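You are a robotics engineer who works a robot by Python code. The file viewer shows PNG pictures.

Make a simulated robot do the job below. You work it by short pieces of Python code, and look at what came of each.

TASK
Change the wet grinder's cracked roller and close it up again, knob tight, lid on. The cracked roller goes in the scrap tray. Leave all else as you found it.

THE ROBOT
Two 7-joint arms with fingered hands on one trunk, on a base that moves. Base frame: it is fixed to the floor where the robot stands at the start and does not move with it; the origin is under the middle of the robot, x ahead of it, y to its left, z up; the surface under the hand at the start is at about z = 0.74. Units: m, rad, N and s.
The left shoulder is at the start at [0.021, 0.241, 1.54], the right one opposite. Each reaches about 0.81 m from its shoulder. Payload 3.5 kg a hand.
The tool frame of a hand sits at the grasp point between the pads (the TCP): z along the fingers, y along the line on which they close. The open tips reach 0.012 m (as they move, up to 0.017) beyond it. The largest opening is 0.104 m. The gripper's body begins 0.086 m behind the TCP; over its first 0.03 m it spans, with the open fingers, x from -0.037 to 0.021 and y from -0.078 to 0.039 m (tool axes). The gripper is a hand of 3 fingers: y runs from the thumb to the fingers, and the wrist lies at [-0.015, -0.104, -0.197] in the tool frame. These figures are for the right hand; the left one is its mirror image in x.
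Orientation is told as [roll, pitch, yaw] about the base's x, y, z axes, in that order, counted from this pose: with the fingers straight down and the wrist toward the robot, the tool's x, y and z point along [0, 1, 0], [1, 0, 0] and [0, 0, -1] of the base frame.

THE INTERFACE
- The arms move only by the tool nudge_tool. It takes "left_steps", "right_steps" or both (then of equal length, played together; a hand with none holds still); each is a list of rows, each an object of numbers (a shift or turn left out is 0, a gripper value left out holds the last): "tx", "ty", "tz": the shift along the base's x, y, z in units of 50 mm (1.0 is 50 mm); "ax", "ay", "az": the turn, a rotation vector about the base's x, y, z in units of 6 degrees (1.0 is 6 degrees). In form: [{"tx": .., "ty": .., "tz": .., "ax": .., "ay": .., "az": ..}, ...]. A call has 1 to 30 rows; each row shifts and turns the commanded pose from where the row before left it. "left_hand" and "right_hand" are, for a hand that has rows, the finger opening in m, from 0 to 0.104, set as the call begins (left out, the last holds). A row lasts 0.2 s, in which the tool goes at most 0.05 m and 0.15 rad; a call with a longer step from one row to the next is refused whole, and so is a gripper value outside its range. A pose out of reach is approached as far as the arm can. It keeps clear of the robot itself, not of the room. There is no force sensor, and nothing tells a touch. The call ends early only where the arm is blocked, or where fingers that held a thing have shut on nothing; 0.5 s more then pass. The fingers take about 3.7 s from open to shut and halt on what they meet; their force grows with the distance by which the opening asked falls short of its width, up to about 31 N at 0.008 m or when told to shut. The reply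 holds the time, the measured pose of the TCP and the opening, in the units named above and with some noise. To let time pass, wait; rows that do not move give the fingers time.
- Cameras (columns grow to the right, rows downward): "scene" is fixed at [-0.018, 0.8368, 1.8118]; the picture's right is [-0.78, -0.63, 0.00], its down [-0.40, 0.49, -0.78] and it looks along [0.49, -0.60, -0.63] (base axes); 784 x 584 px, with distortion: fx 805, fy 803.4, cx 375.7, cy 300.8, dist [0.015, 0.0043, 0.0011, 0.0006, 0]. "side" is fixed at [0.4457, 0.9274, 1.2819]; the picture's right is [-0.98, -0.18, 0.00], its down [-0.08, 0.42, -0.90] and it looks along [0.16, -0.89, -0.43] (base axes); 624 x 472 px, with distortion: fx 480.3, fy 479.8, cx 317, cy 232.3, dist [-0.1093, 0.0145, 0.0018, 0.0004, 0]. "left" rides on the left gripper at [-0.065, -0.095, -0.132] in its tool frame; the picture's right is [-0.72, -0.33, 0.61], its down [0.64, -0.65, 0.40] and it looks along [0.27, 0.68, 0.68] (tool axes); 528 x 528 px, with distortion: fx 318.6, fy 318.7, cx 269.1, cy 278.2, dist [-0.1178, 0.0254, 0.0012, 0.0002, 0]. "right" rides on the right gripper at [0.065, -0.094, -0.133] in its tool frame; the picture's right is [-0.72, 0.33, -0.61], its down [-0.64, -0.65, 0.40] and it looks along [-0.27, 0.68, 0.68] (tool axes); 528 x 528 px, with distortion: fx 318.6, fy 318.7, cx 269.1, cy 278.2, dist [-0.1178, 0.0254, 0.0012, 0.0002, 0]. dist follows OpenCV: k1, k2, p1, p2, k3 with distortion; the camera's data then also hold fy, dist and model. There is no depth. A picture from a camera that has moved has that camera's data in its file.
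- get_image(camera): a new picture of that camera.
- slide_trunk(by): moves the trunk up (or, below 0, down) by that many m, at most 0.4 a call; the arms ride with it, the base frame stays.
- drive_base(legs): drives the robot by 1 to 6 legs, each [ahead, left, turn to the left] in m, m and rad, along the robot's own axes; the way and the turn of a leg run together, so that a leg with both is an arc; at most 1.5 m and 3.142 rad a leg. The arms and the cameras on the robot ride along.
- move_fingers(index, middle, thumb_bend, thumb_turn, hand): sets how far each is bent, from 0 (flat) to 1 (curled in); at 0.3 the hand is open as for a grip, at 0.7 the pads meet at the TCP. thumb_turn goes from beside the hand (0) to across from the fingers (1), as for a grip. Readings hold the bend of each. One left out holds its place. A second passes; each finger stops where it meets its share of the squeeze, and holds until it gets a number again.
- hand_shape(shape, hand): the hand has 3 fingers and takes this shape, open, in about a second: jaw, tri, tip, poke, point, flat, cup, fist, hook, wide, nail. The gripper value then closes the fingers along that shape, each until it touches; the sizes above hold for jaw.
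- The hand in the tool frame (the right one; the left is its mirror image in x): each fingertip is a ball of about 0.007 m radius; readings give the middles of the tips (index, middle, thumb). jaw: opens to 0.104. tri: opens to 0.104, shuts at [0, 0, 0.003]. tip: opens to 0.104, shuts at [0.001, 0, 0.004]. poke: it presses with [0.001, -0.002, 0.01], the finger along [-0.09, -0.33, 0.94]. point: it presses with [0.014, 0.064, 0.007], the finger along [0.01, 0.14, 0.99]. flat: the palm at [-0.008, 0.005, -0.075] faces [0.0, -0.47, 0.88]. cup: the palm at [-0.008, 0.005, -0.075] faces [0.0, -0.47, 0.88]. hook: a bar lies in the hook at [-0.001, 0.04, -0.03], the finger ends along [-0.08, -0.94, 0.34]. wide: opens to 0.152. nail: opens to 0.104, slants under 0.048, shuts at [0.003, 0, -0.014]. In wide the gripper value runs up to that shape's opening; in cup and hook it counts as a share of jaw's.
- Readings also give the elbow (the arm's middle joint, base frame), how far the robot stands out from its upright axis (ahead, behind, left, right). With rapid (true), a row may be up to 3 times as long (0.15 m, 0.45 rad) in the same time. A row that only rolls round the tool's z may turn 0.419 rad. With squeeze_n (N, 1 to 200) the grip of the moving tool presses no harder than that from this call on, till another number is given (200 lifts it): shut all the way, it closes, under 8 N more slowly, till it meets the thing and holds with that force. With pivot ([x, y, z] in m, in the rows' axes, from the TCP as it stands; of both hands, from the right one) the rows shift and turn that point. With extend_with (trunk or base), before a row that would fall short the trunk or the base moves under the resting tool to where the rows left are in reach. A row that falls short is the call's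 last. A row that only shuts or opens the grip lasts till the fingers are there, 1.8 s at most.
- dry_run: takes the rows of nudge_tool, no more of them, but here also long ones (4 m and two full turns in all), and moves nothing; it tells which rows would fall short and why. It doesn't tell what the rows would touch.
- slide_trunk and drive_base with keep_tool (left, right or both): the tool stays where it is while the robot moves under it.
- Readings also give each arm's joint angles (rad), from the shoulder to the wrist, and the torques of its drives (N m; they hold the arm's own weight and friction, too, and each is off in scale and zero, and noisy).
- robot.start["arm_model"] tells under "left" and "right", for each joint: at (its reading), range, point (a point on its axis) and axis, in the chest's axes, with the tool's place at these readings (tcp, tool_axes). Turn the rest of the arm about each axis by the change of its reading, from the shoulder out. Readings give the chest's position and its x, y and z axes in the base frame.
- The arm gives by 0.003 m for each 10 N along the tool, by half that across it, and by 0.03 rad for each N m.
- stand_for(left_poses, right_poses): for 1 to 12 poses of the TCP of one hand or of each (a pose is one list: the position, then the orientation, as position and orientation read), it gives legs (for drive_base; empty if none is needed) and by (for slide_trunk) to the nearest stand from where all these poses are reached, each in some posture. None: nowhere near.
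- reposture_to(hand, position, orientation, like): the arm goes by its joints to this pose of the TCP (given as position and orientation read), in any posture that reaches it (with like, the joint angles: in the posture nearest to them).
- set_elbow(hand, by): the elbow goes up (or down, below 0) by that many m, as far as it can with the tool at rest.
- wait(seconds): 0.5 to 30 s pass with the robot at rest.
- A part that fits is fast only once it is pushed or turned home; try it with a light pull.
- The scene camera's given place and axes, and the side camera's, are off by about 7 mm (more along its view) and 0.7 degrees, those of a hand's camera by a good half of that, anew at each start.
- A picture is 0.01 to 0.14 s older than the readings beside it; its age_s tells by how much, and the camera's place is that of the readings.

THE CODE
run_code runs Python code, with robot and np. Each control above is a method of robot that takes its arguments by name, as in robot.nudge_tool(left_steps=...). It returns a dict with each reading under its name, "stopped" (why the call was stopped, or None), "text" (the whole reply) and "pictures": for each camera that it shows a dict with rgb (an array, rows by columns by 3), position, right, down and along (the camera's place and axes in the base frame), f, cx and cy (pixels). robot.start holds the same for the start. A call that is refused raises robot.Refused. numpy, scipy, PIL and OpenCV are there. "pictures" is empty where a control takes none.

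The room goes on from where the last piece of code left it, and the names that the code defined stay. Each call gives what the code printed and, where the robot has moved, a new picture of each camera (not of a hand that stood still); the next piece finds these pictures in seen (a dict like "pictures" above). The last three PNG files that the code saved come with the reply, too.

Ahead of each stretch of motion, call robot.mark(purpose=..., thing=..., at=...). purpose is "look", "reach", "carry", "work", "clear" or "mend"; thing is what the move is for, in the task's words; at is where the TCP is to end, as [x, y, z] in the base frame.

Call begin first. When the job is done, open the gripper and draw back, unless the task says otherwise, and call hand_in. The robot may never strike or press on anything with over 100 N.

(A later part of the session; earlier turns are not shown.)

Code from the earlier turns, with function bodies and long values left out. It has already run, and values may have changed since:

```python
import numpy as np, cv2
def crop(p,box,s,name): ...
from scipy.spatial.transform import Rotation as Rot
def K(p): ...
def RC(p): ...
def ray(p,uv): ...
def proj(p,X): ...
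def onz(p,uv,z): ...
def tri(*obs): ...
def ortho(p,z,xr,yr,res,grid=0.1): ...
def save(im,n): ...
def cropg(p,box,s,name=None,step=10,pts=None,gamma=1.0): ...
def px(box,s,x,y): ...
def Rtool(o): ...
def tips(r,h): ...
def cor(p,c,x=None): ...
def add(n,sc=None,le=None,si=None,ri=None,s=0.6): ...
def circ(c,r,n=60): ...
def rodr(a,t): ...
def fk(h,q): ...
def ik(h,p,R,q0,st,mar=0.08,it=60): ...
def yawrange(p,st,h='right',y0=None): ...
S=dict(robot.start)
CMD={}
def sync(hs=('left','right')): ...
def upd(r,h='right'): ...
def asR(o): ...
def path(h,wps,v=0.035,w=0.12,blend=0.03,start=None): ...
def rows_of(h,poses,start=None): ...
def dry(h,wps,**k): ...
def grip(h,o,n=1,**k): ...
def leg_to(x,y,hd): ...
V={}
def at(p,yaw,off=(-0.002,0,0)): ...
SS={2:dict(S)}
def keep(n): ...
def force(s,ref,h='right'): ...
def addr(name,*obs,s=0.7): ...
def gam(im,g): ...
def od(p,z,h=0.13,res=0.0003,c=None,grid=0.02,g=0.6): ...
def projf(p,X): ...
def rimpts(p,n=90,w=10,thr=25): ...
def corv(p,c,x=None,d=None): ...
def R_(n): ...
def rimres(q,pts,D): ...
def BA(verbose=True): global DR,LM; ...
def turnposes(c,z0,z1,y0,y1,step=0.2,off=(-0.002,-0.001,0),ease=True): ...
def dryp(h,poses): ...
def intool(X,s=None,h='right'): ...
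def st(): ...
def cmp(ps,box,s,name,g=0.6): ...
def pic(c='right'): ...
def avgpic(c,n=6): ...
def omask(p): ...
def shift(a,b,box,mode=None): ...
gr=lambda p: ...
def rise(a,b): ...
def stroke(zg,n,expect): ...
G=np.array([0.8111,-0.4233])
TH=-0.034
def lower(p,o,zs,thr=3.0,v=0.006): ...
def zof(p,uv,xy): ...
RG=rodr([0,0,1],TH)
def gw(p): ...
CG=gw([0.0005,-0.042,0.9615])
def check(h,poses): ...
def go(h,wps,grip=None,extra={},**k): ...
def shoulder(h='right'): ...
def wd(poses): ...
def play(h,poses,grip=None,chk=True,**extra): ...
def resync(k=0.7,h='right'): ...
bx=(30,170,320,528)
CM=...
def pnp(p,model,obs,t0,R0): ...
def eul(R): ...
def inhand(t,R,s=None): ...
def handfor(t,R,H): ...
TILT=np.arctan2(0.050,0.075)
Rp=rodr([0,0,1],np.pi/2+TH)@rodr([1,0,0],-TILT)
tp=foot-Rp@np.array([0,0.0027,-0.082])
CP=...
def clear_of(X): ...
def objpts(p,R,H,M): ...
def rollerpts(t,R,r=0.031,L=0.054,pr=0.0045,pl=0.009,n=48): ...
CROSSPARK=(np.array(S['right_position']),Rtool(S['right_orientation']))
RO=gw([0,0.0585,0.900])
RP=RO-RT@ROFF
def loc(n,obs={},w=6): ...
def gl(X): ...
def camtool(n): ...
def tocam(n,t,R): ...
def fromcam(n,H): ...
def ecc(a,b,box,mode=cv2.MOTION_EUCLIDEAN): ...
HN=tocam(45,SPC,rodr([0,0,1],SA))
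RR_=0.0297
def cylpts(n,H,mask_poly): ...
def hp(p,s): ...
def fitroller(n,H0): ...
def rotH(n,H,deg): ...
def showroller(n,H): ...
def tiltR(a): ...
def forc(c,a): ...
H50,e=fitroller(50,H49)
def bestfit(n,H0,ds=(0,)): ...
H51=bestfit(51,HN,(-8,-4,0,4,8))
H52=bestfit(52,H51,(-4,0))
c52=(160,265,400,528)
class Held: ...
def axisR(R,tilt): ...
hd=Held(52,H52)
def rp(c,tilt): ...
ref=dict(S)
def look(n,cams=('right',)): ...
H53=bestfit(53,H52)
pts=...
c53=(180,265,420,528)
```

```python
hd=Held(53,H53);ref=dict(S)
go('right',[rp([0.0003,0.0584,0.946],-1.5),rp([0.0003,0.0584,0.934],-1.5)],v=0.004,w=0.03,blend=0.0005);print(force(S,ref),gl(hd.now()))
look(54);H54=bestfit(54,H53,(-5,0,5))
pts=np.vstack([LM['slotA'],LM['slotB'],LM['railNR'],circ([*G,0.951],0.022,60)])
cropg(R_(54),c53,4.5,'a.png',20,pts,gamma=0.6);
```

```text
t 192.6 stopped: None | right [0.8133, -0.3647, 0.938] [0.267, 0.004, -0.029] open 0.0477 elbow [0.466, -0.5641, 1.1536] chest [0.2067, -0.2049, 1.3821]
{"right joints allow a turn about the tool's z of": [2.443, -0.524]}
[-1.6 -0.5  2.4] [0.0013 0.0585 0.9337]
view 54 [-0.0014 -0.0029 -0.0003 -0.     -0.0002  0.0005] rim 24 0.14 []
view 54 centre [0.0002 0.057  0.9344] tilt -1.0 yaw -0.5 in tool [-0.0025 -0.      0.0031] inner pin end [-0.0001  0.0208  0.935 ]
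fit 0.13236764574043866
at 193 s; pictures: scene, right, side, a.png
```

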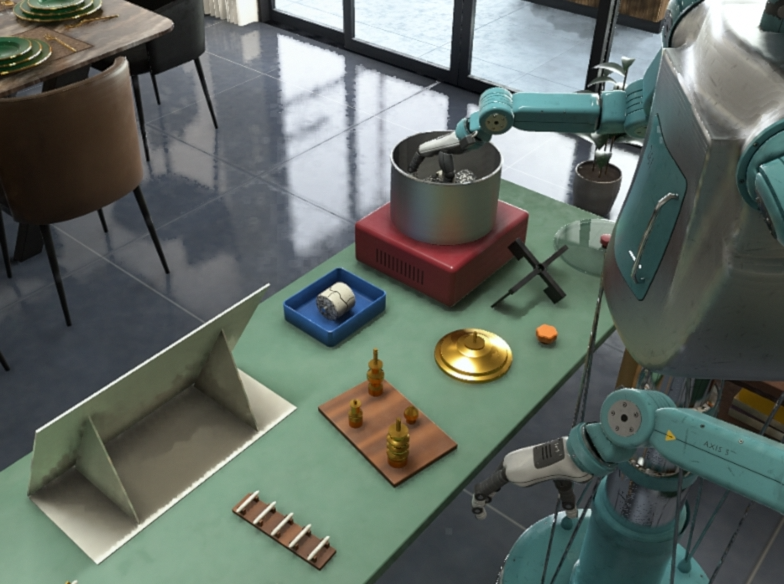

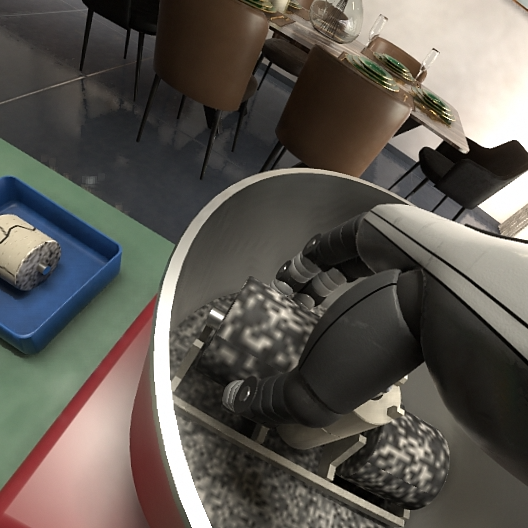

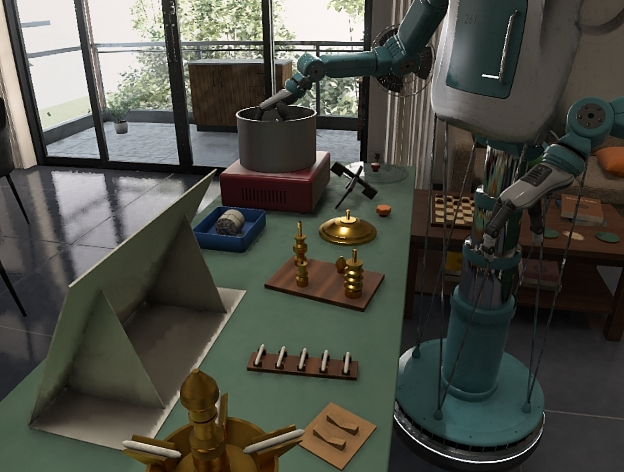

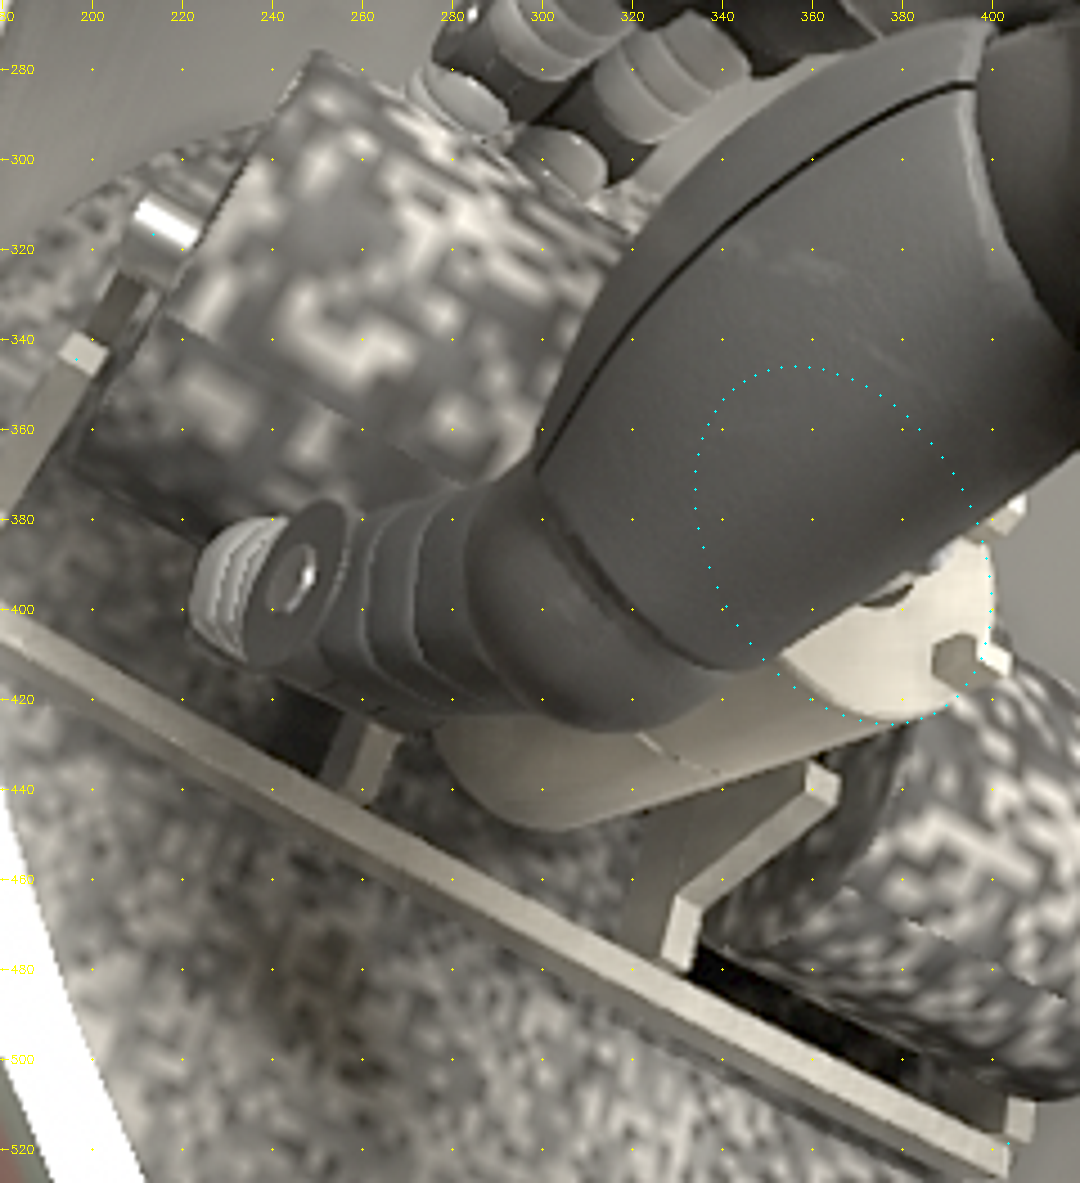

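```python
hd=Held(54,H54)
for z,v in((0.912,0.006),(0.9015,0.004),(0.8985,0.004)):
    go('right',[rp([0.0002,0.0579,z],-2.0)],v=v,w=0.03);F=force(S,ref);print('z',z,F,gl(hd.now()))
    if F[2]>4.5 or np.abs(F[:2]).max()>6:break
look(55);H55=bestfit(55,H54,(-5,0,5))
pts=np.vstack([LM['slotA'],LM['slotB'],LM['railNR'],rollerpts(RO,RG,RR_,0.054,pl=.009,n=96)])
cropg(R_(55),(165,255,335,425),6.5,'a.png',20,pts,gamma=0.6);
```

```text
t 193.8 stopped: None | right [0.8141, -0.3648, 0.9145] [0.248, 0.003, -0.022] open 0.0474 elbow [0.4629, -0.5548, 1.146] chest [0.2069, -0.2052, 1.3821]
{"right joints allow a turn about the tool's z of": [2.269, -0.524]}
z 0.912 [-0.4 -0.4  1.1] [0.001  0.0569 0.9109]
t 194.9 stopped: None | right [0.814, -0.365, 0.9045] [0.248, 0.001, -0.022] open 0.0474 elbow [0.4643, -0.5478, 1.1435] chest [0.2068, -0.2051, 1.3821]
{"right joints allow a turn about the tool's z of": [2.269, -0.349]}
z 0.9015 [-1.5 -1.7  3.6] [0.0009 0.0567 0.9009]
t 195.3 stopped: None | right [0.8132, -0.3639, 0.9033] [0.251, 0.0, -0.021] open 0.0474 elbow [0.4617, -0.5476, 1.1406] chest [0.2074, -0.2056, 1.3805]
{"right joints allow a turn about the tool's z of": [2.269, -0.349]}
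z 0.8985 [-0.6 -3.3  6.2] [0.0001 0.0578 0.8997]
view 55 [-0.0005  0.0004  0.0007 -0.0001  0.0008  0.0001] rim 21 0.17 []
view 55 centre [0.0016 0.0572 0.8992] tilt -0.7 yaw 1.0 in tool [-0.0032  0.0014  0.0035] inner pin end [0.0022 0.021  0.8996]
fit 0.47318394936817687
at 195 s; pictures: scene, right, side, a.png
```

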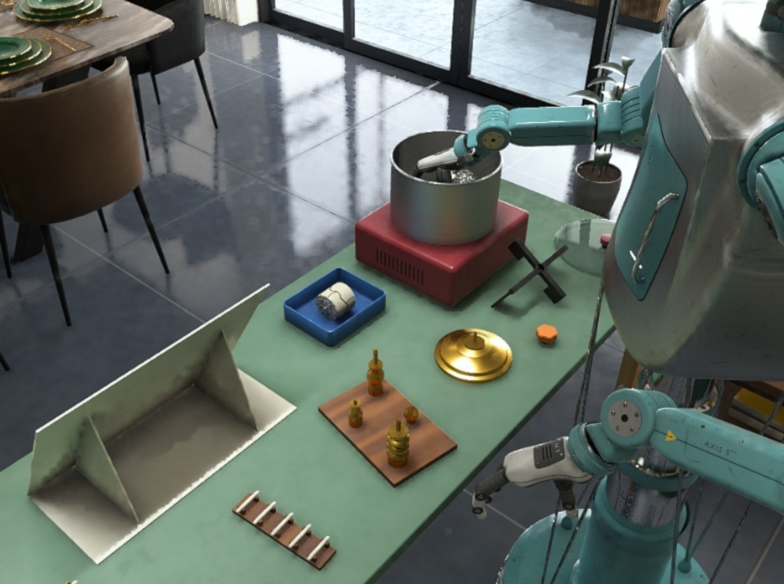

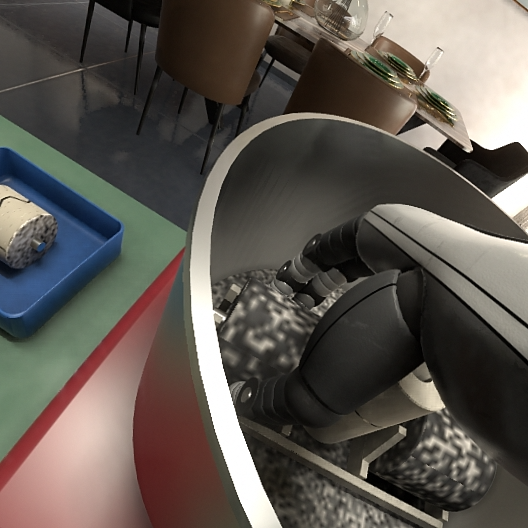

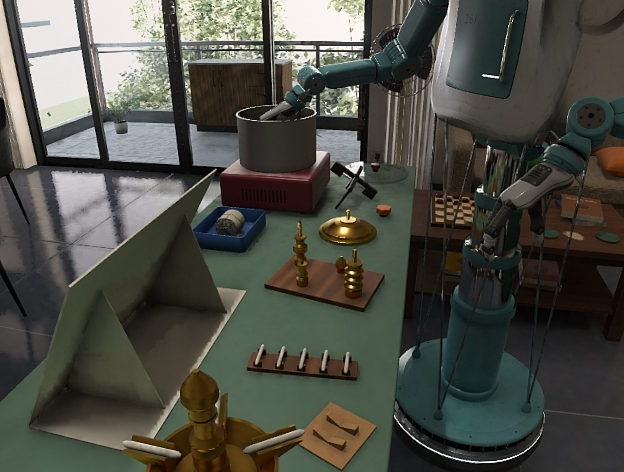

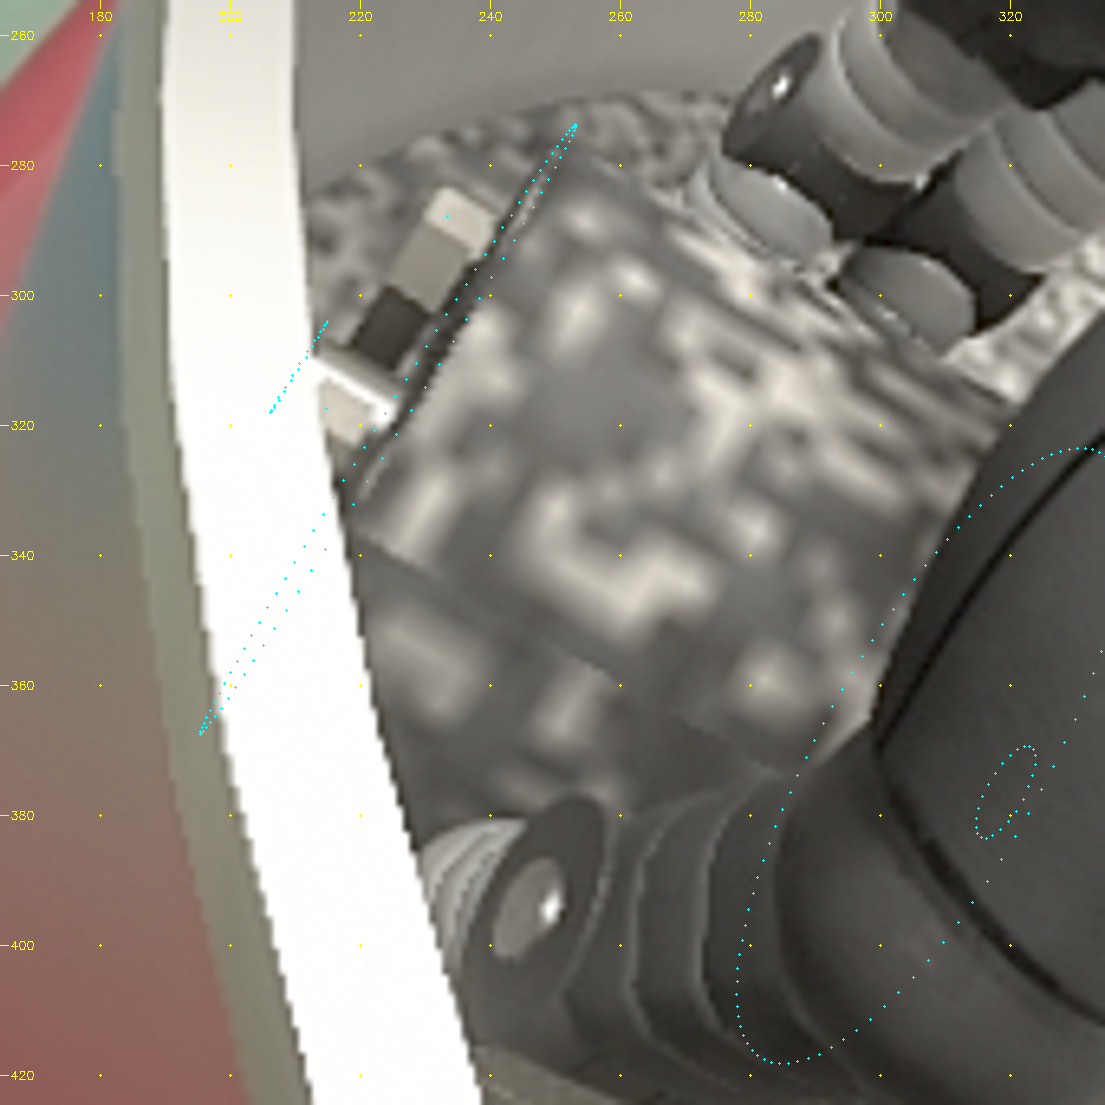

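```python
p0,R0=CMD['right']
robot.mark(purpose='clear',thing='new roller',at=list(gw([-0.01,0.0,1.05])))
grip('right',0.08)
go('right',[(p0+[0,0,0.05],R0),(p0+[0,0,0.12],tiltR(0.14)),(gw([-0.01,0.0,1.05]),0.2)],v=0.025,blend=0.02)
look(56)
pts=np.vstack([LM['slotA'],LM['slotB'],LM['railNR'],rollerpts(RO,RG,RR_,0.054,pl=.009,n=48),rollerpts(gw([0,-.0585,.9]),RG,RR_,0.054,pl=.009,n=48)])
cropg(R_(56),(50,260,290,500),5,'a.png',20,pts,gamma=0.6);
```

```text
t 196.8 stopped: None | right [0.814, -0.3636, 0.9011] [0.25, 0.001, -0.02] open 0.081 elbow [0.4639, -0.547, 1.1415] chest [0.2078, -0.2053, 1.3804]
t 199.0 stopped: None | right [0.8001, -0.423, 1.0507] [-0.002, -0.004, 0.201] open 0.0802 elbow [0.4786, -0.6216, 1.2252] chest [0.2064, -0.205, 1.3827]
{"right joints allow a turn about the tool's z of": [1.222, -3.316]}
view 56 [ 0.0003 -0.0003  0.0004 -0.0001  0.0003 -0.0001] rim 59 0.14 []
at 199 s; pictures: scene, right, side, a.png
```

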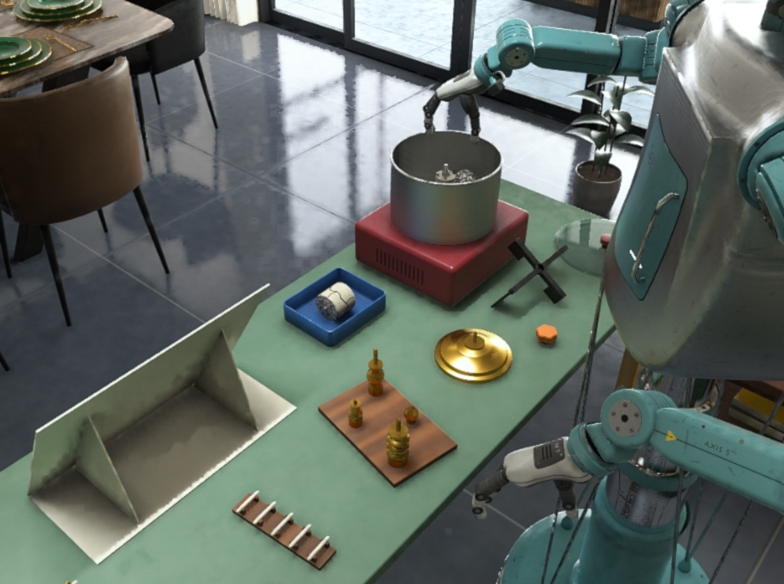

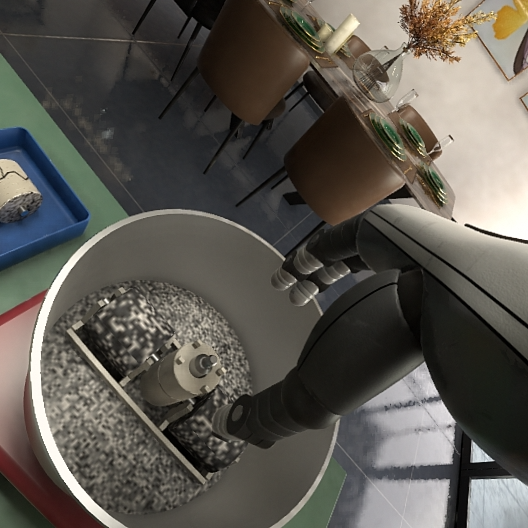

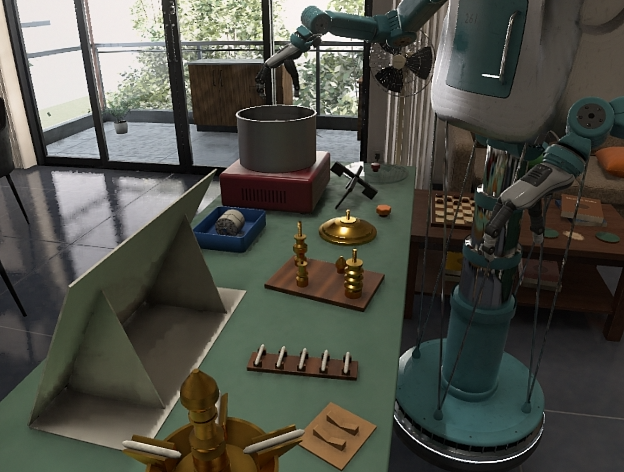

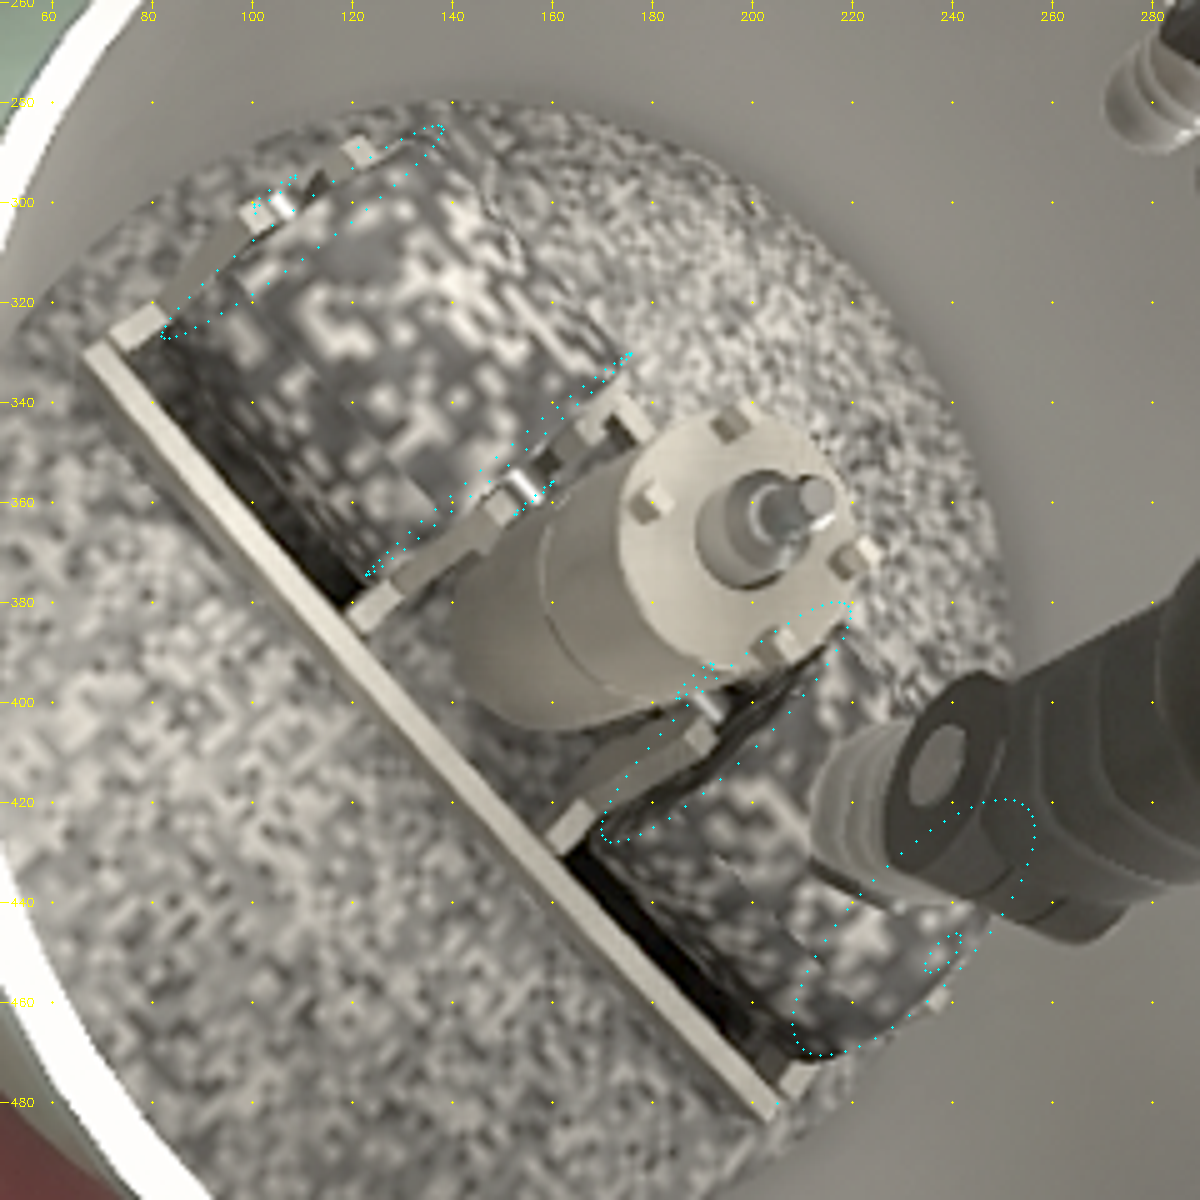

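```python
t,R=fromcam(55,H55);bestfit(56,tocam(56,RO,axisR(R,0)))
robot.mark(purpose='reach',thing='wiper cross piece over the rollers',at=list(CROSSPARK[0]))
pc,Rc_=CROSSPARK
wp=[([0.665,-0.47,1.055],[0,0,0.9]),([0.595,-0.465,0.97],[-0.25,0,1.38]),(pc-Rc_[:,2]*0.055,Rc_),(pc-Rc_[:,2]*0.03,Rc_)]
go('right',wp,grip=0.044,v=0.04,w=0.14,blend=0.02);resync(0.6)
go('right',[(pc,Rc_)],v=0.013)
V[57]={'right':avgpic('right',3)};SS[57]=dict(S);print(pc)
cropg(R_(57),bx,3.5,'a.png',20,tips(S,'right'),gamma=0.5);
```

```text
view 56 centre [-0.001   0.0568  0.902 ] tilt 0.6 yaw 0.7 in tool [0.0533 0.0224 0.1487] inner pin end [-0.0005  0.0206  0.9016]
fit 0.3126625004600764
t 202.0 stopped: None | right [0.5951, -0.4443, 0.8554] [-0.534, -0.015, 1.554] open 0.0436 elbow [0.2581, -0.5771, 1.164] chest [0.2075, -0.2042, 1.3815]
{"right joints allow a turn about the tool's z of": [0.873, -4.363]}
t 203.1 stopped: None | right [0.6108, -0.4451, 0.8322] [-0.533, -0.016, 1.556] open 0.0436 elbow [0.2773, -0.5674, 1.1458] chest [0.2071, -0.2042, 1.3815]
{"right joints allow a turn about the tool's z of": [0.873, -4.363]}
[ 0.6105 -0.4439  0.8293]
at 203 s; pictures: scene, right, side, a.png
```

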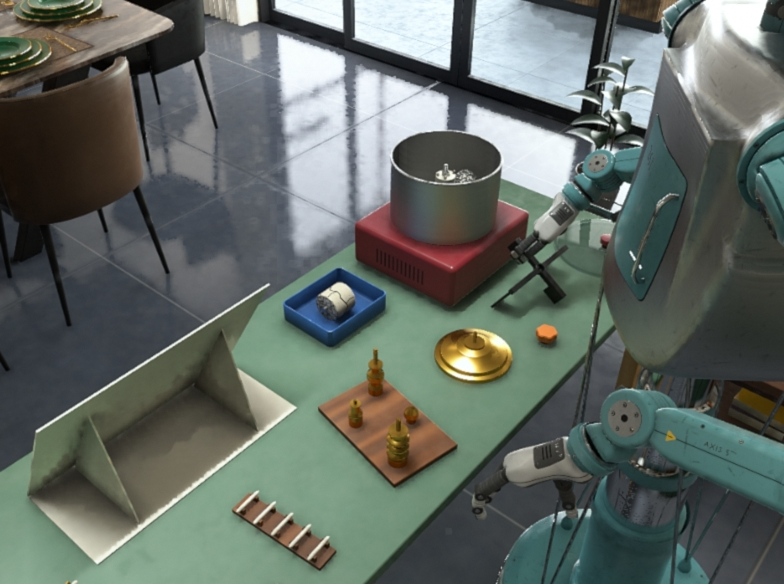

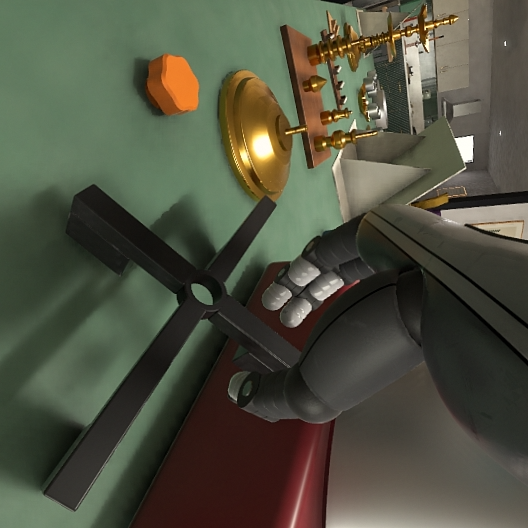

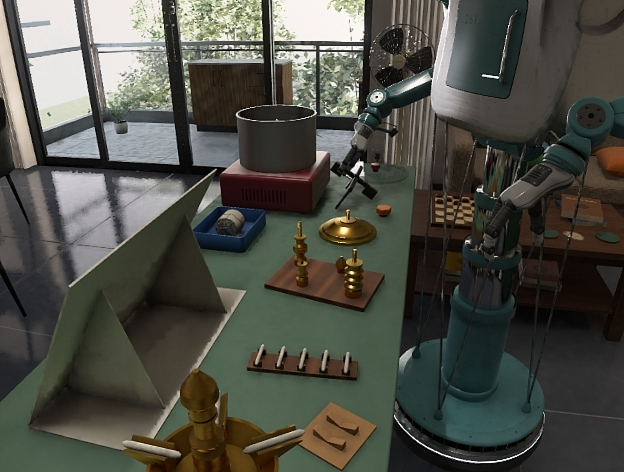

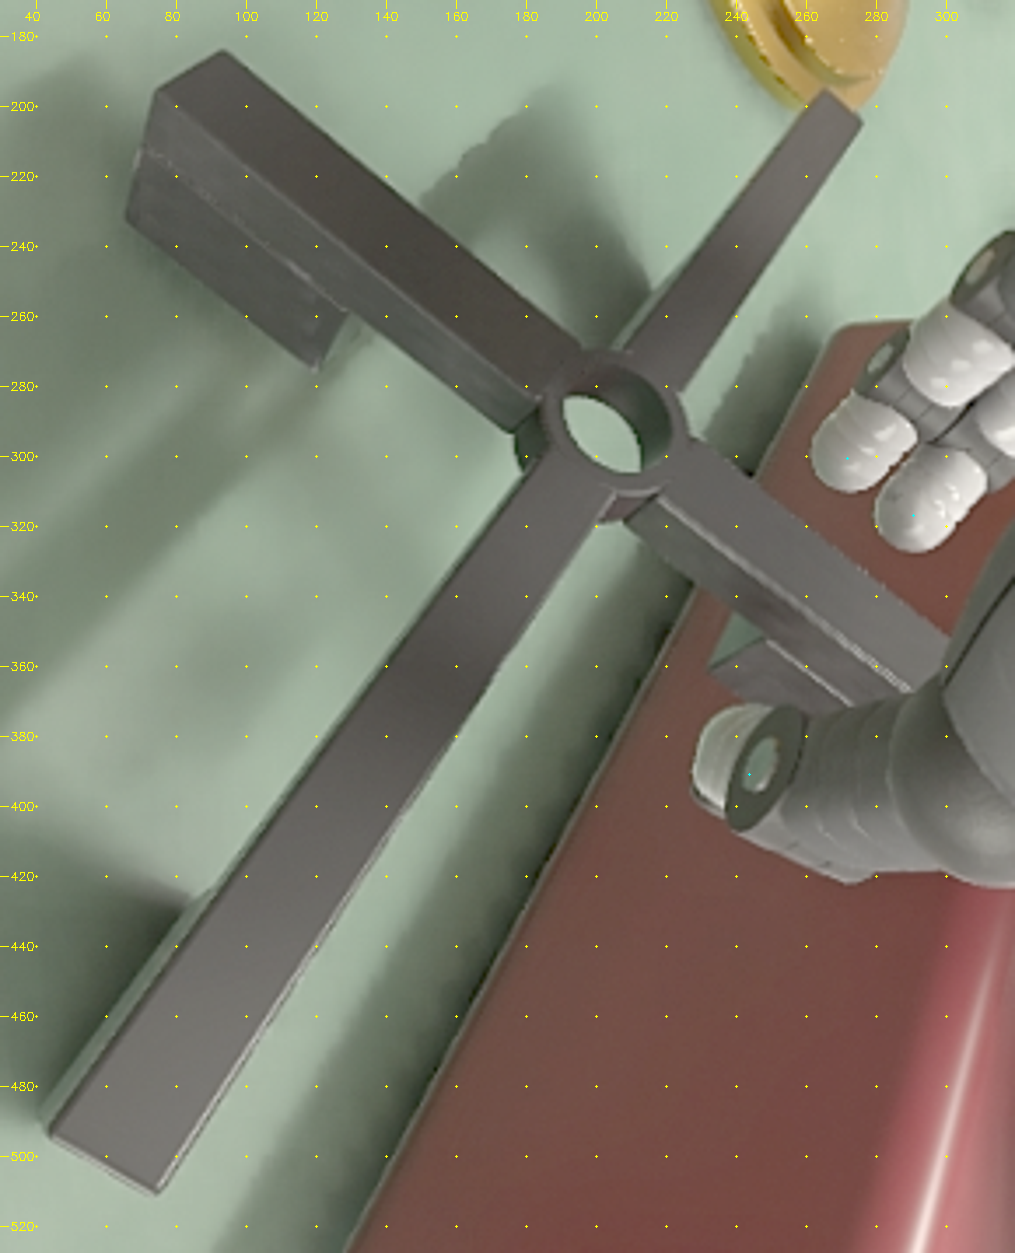

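```python
o={k:px(bx,3.5,*v) for k,v in dict(L1=(157,91),L2=(224,48),N1=(50,1130),N2=(158,1190),F1=(823,87),F2=(862,123),hub=(615,421),padL=(125,218)).items()}
tc,Rc=pnp(R_(57),CM,o,tp,Rp);print(tc,eul(Rc),inhand(tc,Rc)[0])
p0,R0=CMD['right']
go('right',[(p0+[0,0.001,-0.003],R0)],v=0.005)
grip('right',0.0,squeeze_n=20);print(S['right_fingertips'])
HC=inhand(tc,Rc);print(HC[0]);resync(0.7)
robot.mark(purpose='carry',thing='wiper cross piece over the rollers',at=list(CG))
RZ=rodr([0,0,1],np.pi/2+TH)
wp=[handfor(tc+[-0.003,0,0.06],Rc,HC),handfor([0.565,-0.46,1.0],RZ@rodr([1,0,0],-TILT*.35),HC)]
ps=path('right',wp,v=0.025,w=0.11,blend=0.02);print(np.array([clear_of(objpts(p,R,HC,CP)) for p,R in ps]).round(3))
play('right',ps)
V[58]={c:avgpic(c,3) for c in('right','scene')};SS[58]=dict(S)
cropg(R_(58),bx,3.5,'a.png',20,None,gamma=0.5);
```

```text
res [-0.4 -0.5 -0.6  0.2  1.2  0.2 -0.7 -0.5  0.8  0.7  0.1  0.1  0.5  0.1 -0.4  0.2]
[ 0.5742 -0.4424  0.8089] [-33.   -0.2  87.2] [0.0434 0.0017 0.0015]
t 203.5 stopped: None | right [0.6122, -0.4426, 0.8276] [-0.533, -0.016, 1.555] open 0.0436 elbow [0.2821, -0.5658, 1.146] chest [0.2071, -0.2042, 1.3815]
{"right joints allow a turn about the tool's z of": [0.873, -4.363]}
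t 206.0 stopped: None | right [0.6121, -0.4428, 0.8281] [-0.533, -0.016, 1.555] open 0.0063 elbow [0.2821, -0.5658, 1.146] chest [0.207, -0.2041, 1.3815]
[[0.0085, 0.0079, 0.0045], [-0.0111, 0.008, 0.0037], [-0.0002, -0.0147, 0.0031]]
[ 0.0424 -0.0006 -0.0028]
[0.022 0.026 0.042 0.044 0.045 0.047 0.049 0.051 0.052]
t 208.3 stopped: None | right [0.6067, -0.4579, 1.0033] [-0.16, -0.026, 1.563] open 0.0063 elbow [0.3207, -0.6457, 1.2196] chest [0.2072, -0.2043, 1.3818]
{"right joints allow a turn about the tool's z of": [1.396, -2.967]}
at 208 s; pictures: scene, right, side, a.png
```

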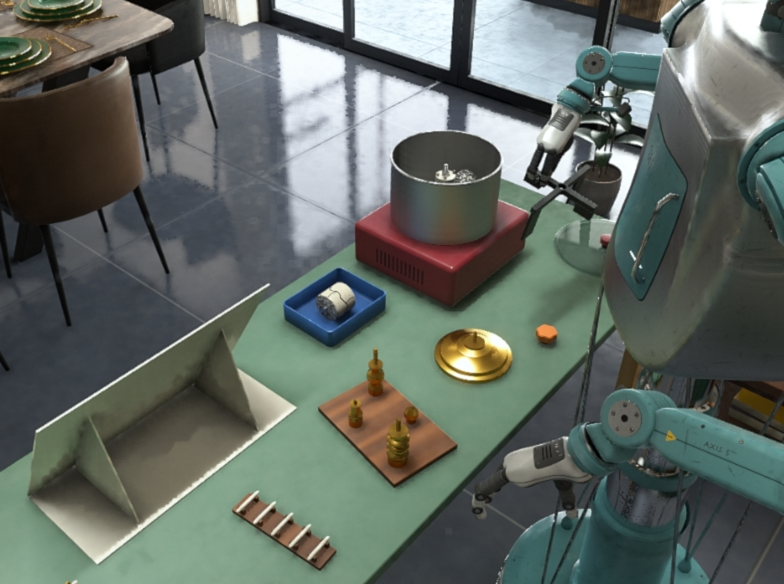

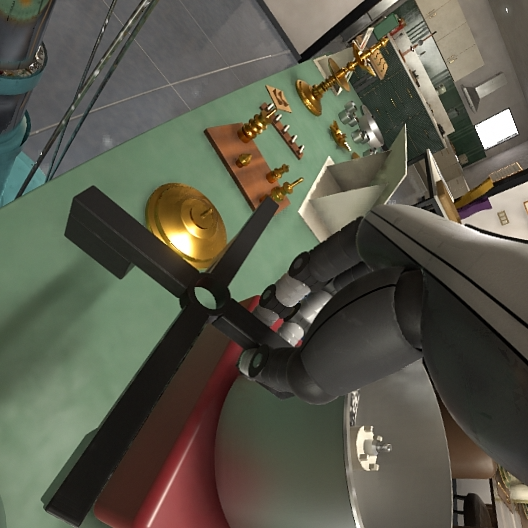

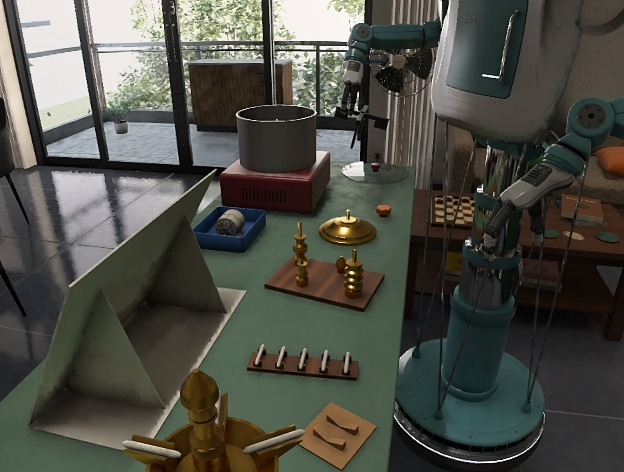

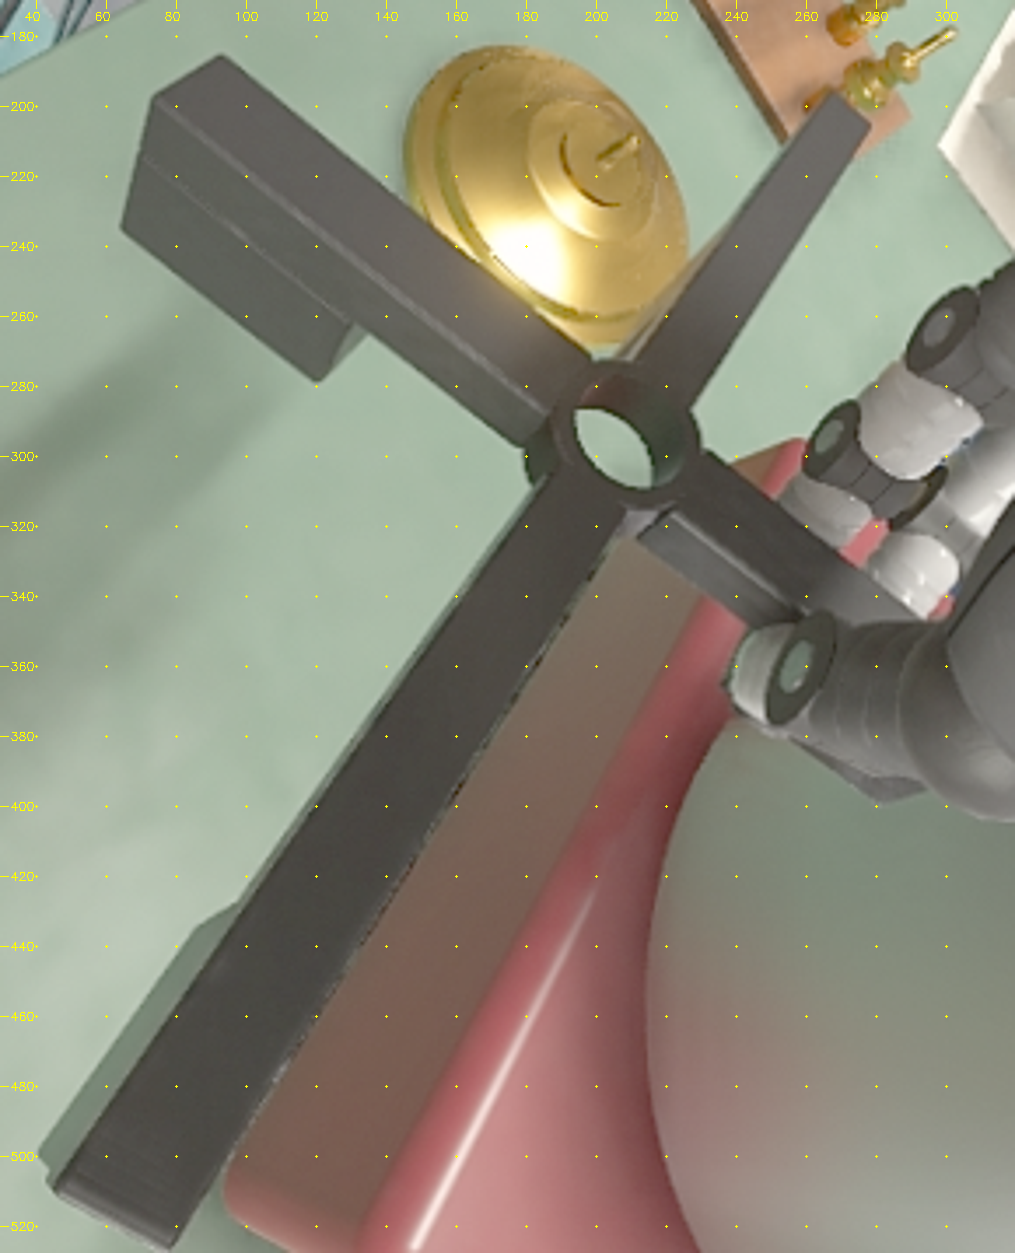

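```python
o={k:px(bx,3.5,*v) for k,v in dict(L1=(153,97),L2=(221,53),N1=(55,1182),N2=(169,1245),F1=(833,91),F2=(872,126),hub=(628,434),padL=(120,227),padR=(883,804)).items()}
p,R=np.array(S['right_position']),Rtool(S['right_orientation'])
tc,Rc=pnp(R_(58),CM,o,p+R@HC[0],R@HC[1]);HC=inhand(tc,Rc);print(HC[0],eul(Rc));HCc=tocam(58,tc,Rc);resync(0.5)
wp=[handfor([0.60,-0.475,1.10],RZ,HC),handfor([0.72,-0.46,1.12],rodr([0,0,1],1.0),HC),handfor(gw([0,0,1.115]),RG,HC),handfor(gw([0,0,1.09]),RG,HC)]
ps=path('right',wp,v=0.03,w=0.11,blend=0.015);print(np.array([clear_of(objpts(p,R,HC,CP)) for p,R in ps]).round(3))
play('right',ps)
look(59,('right','scene'));tc,Rc=fromcam(59,HCc);print(gl(tc),eul(RG.T@Rc))
cropg(R_(59),bx,3.5,'a.png',20,np.vstack([tc+np.array(list(CM.values()))@Rc.T,LM['stud']]),gamma=0.5);
```

```text
res [-0.2 -0.5 -0.2  0.1  0.8  0.7 -1.  -0.6  0.3  0.3 -0.1 -0.1  0.8 -0.8  0.2  0.9 -0.6  0.1]
[ 0.0426 -0.0021 -0.0032] [-12.4   0.4  88.3]
[0.048 0.047 0.059 0.073 0.065 0.041 0.032 0.044 0.059 0.052 0.047 0.042 0.039 0.037 0.037 0.039 0.036 0.035 0.025 0.012]
t 212.7 stopped: None | right [0.8135, -0.4676, 1.0835] [0.052, -0.037, -0.014] open 0.0062 elbow [0.4717, -0.654, 1.2802] chest [0.2072, -0.2042, 1.3813]
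{"right joints allow a turn about the tool's z of": [2.443, -1.396]}
view 59 [-0.0014 -0.0011 -0.0003  0.0001 -0.0002  0.0006] rim 40 0.13 []
[-0.0009 -0.002   1.0881] [-0.2  0.1  0.3]
at 213 s; pictures: scene, right, side, a.png
```

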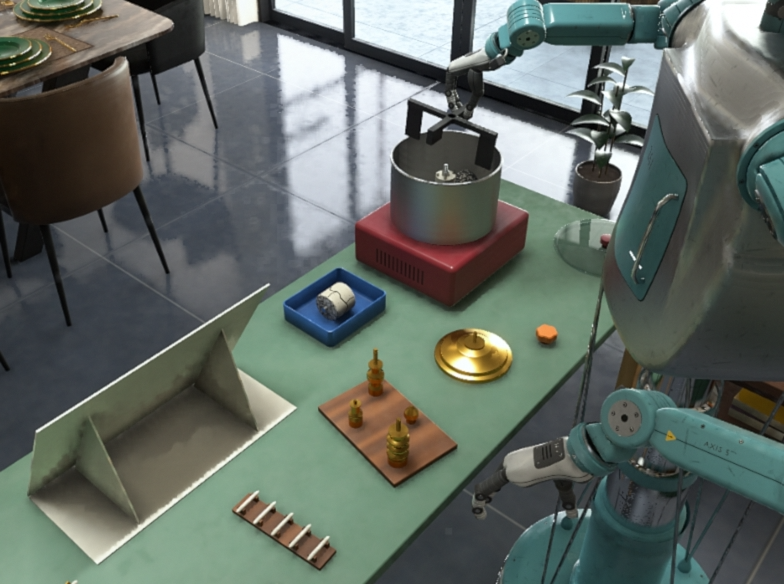

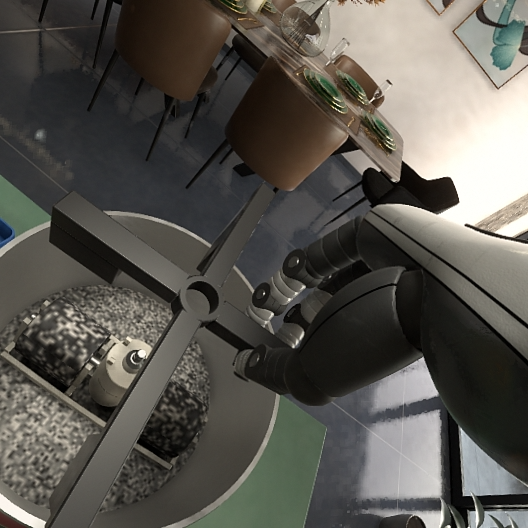

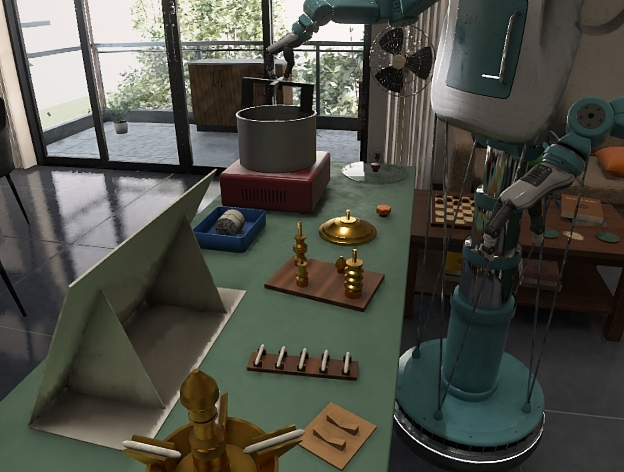

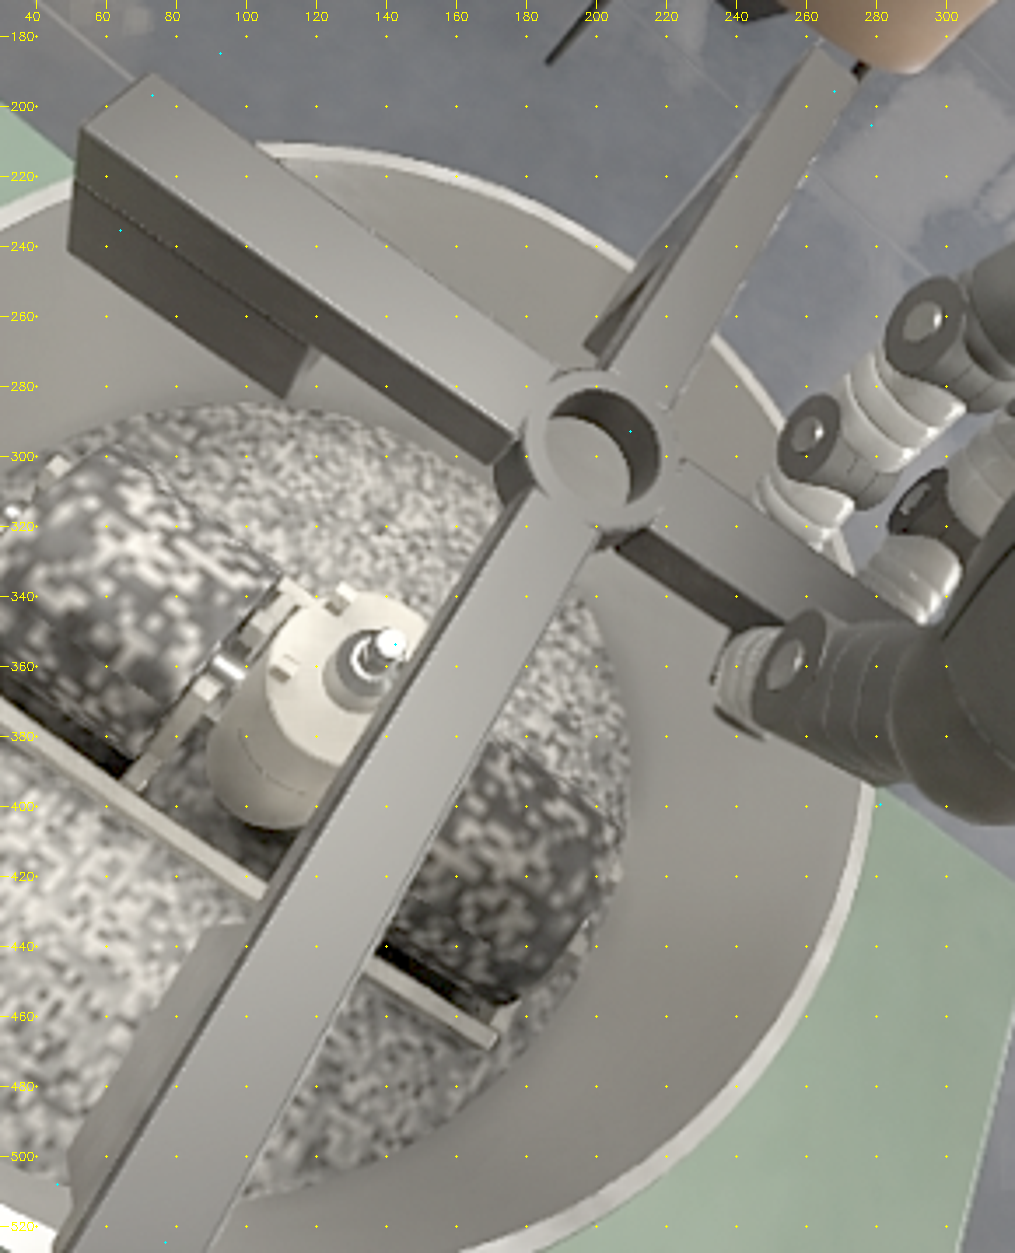

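```python
print(S['right_fingertips'],S['right_bend'])
import time
time.sleep(1.0)
look(60,('right','scene','side'))
print(ecc(V[59]['right'],V[60]['right'],(175,265,225,330)))
CM['blFi']=np.array([.068,.0027,-.082]);CM['padLi']=np.array([-.0062,.040,-.032])
o={k:px(bx,3.5,*v) for k,v in dict(L1=(80,126),L2=(154,73),F1=(816,44),F2=(858,80),hub=(602,449),padL=(66,251),padLi=(286,398),blFi=(582,345)).items()}
tc,Rc=pnp(R_(59),CM,o,tc,Rc);print(gl(tc),eul(RG.T@Rc),inhand(tc,Rc)[0])
def seg(a,b,n): return np.linspace(a,b,n)
CW=np.vstack([seg([-.1033,s*.0053,0],[.1033,s*.0053,0],40) for s in(-1,1)]+[seg([s*.0064,-.0777,0],[s*.0064,.0777,0],30) for s in(-1,1)]+[seg([s*x,0,-.01],[s*x,0,-.082],10) for s in(-1,1) for x in(.068,.1033)])
W=tc+CW@Rc.T
cropg(R_(59),bx,3.5,'a.png',20,W,gamma=0.5)
cropg(cor(V[60]['scene'],'scene'),(390,80,510,190),9,'b.png',20,W,gamma=0.7)
cropg(cor(V[60]['side'],'side'),(230,55,325,125),11,'c.png',20,W,gamma=0.7);
```

```text
[[0.0119, 0.0055, 0.0028], [-0.0106, 0.007, 0.0026], [0.0027, -0.0164, 0.003]] [0.7, 0.7, 0.63, 1.0]
view 60 [-0.0013 -0.0011 -0.0003  0.0001 -0.0002  0.0006] rim 40 0.12 []
(array([-0., -0.]), [[1.0, -0.0], [0.0, 1.0]], 1.0)
res [ 0.1  0.4 -0.9 -0.5  0.3  0.2 -0.2 -0.2  0.  -0.1  1.2 -0.4  0.   0.6 -0.4  0. ]
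[-0.0064 -0.0001  1.0879] [ 0.5 -5.3  4.3] [ 0.0445 -0.0092 -0.0025]
at 213 s; pictures: a.png, b.png, c.png
```

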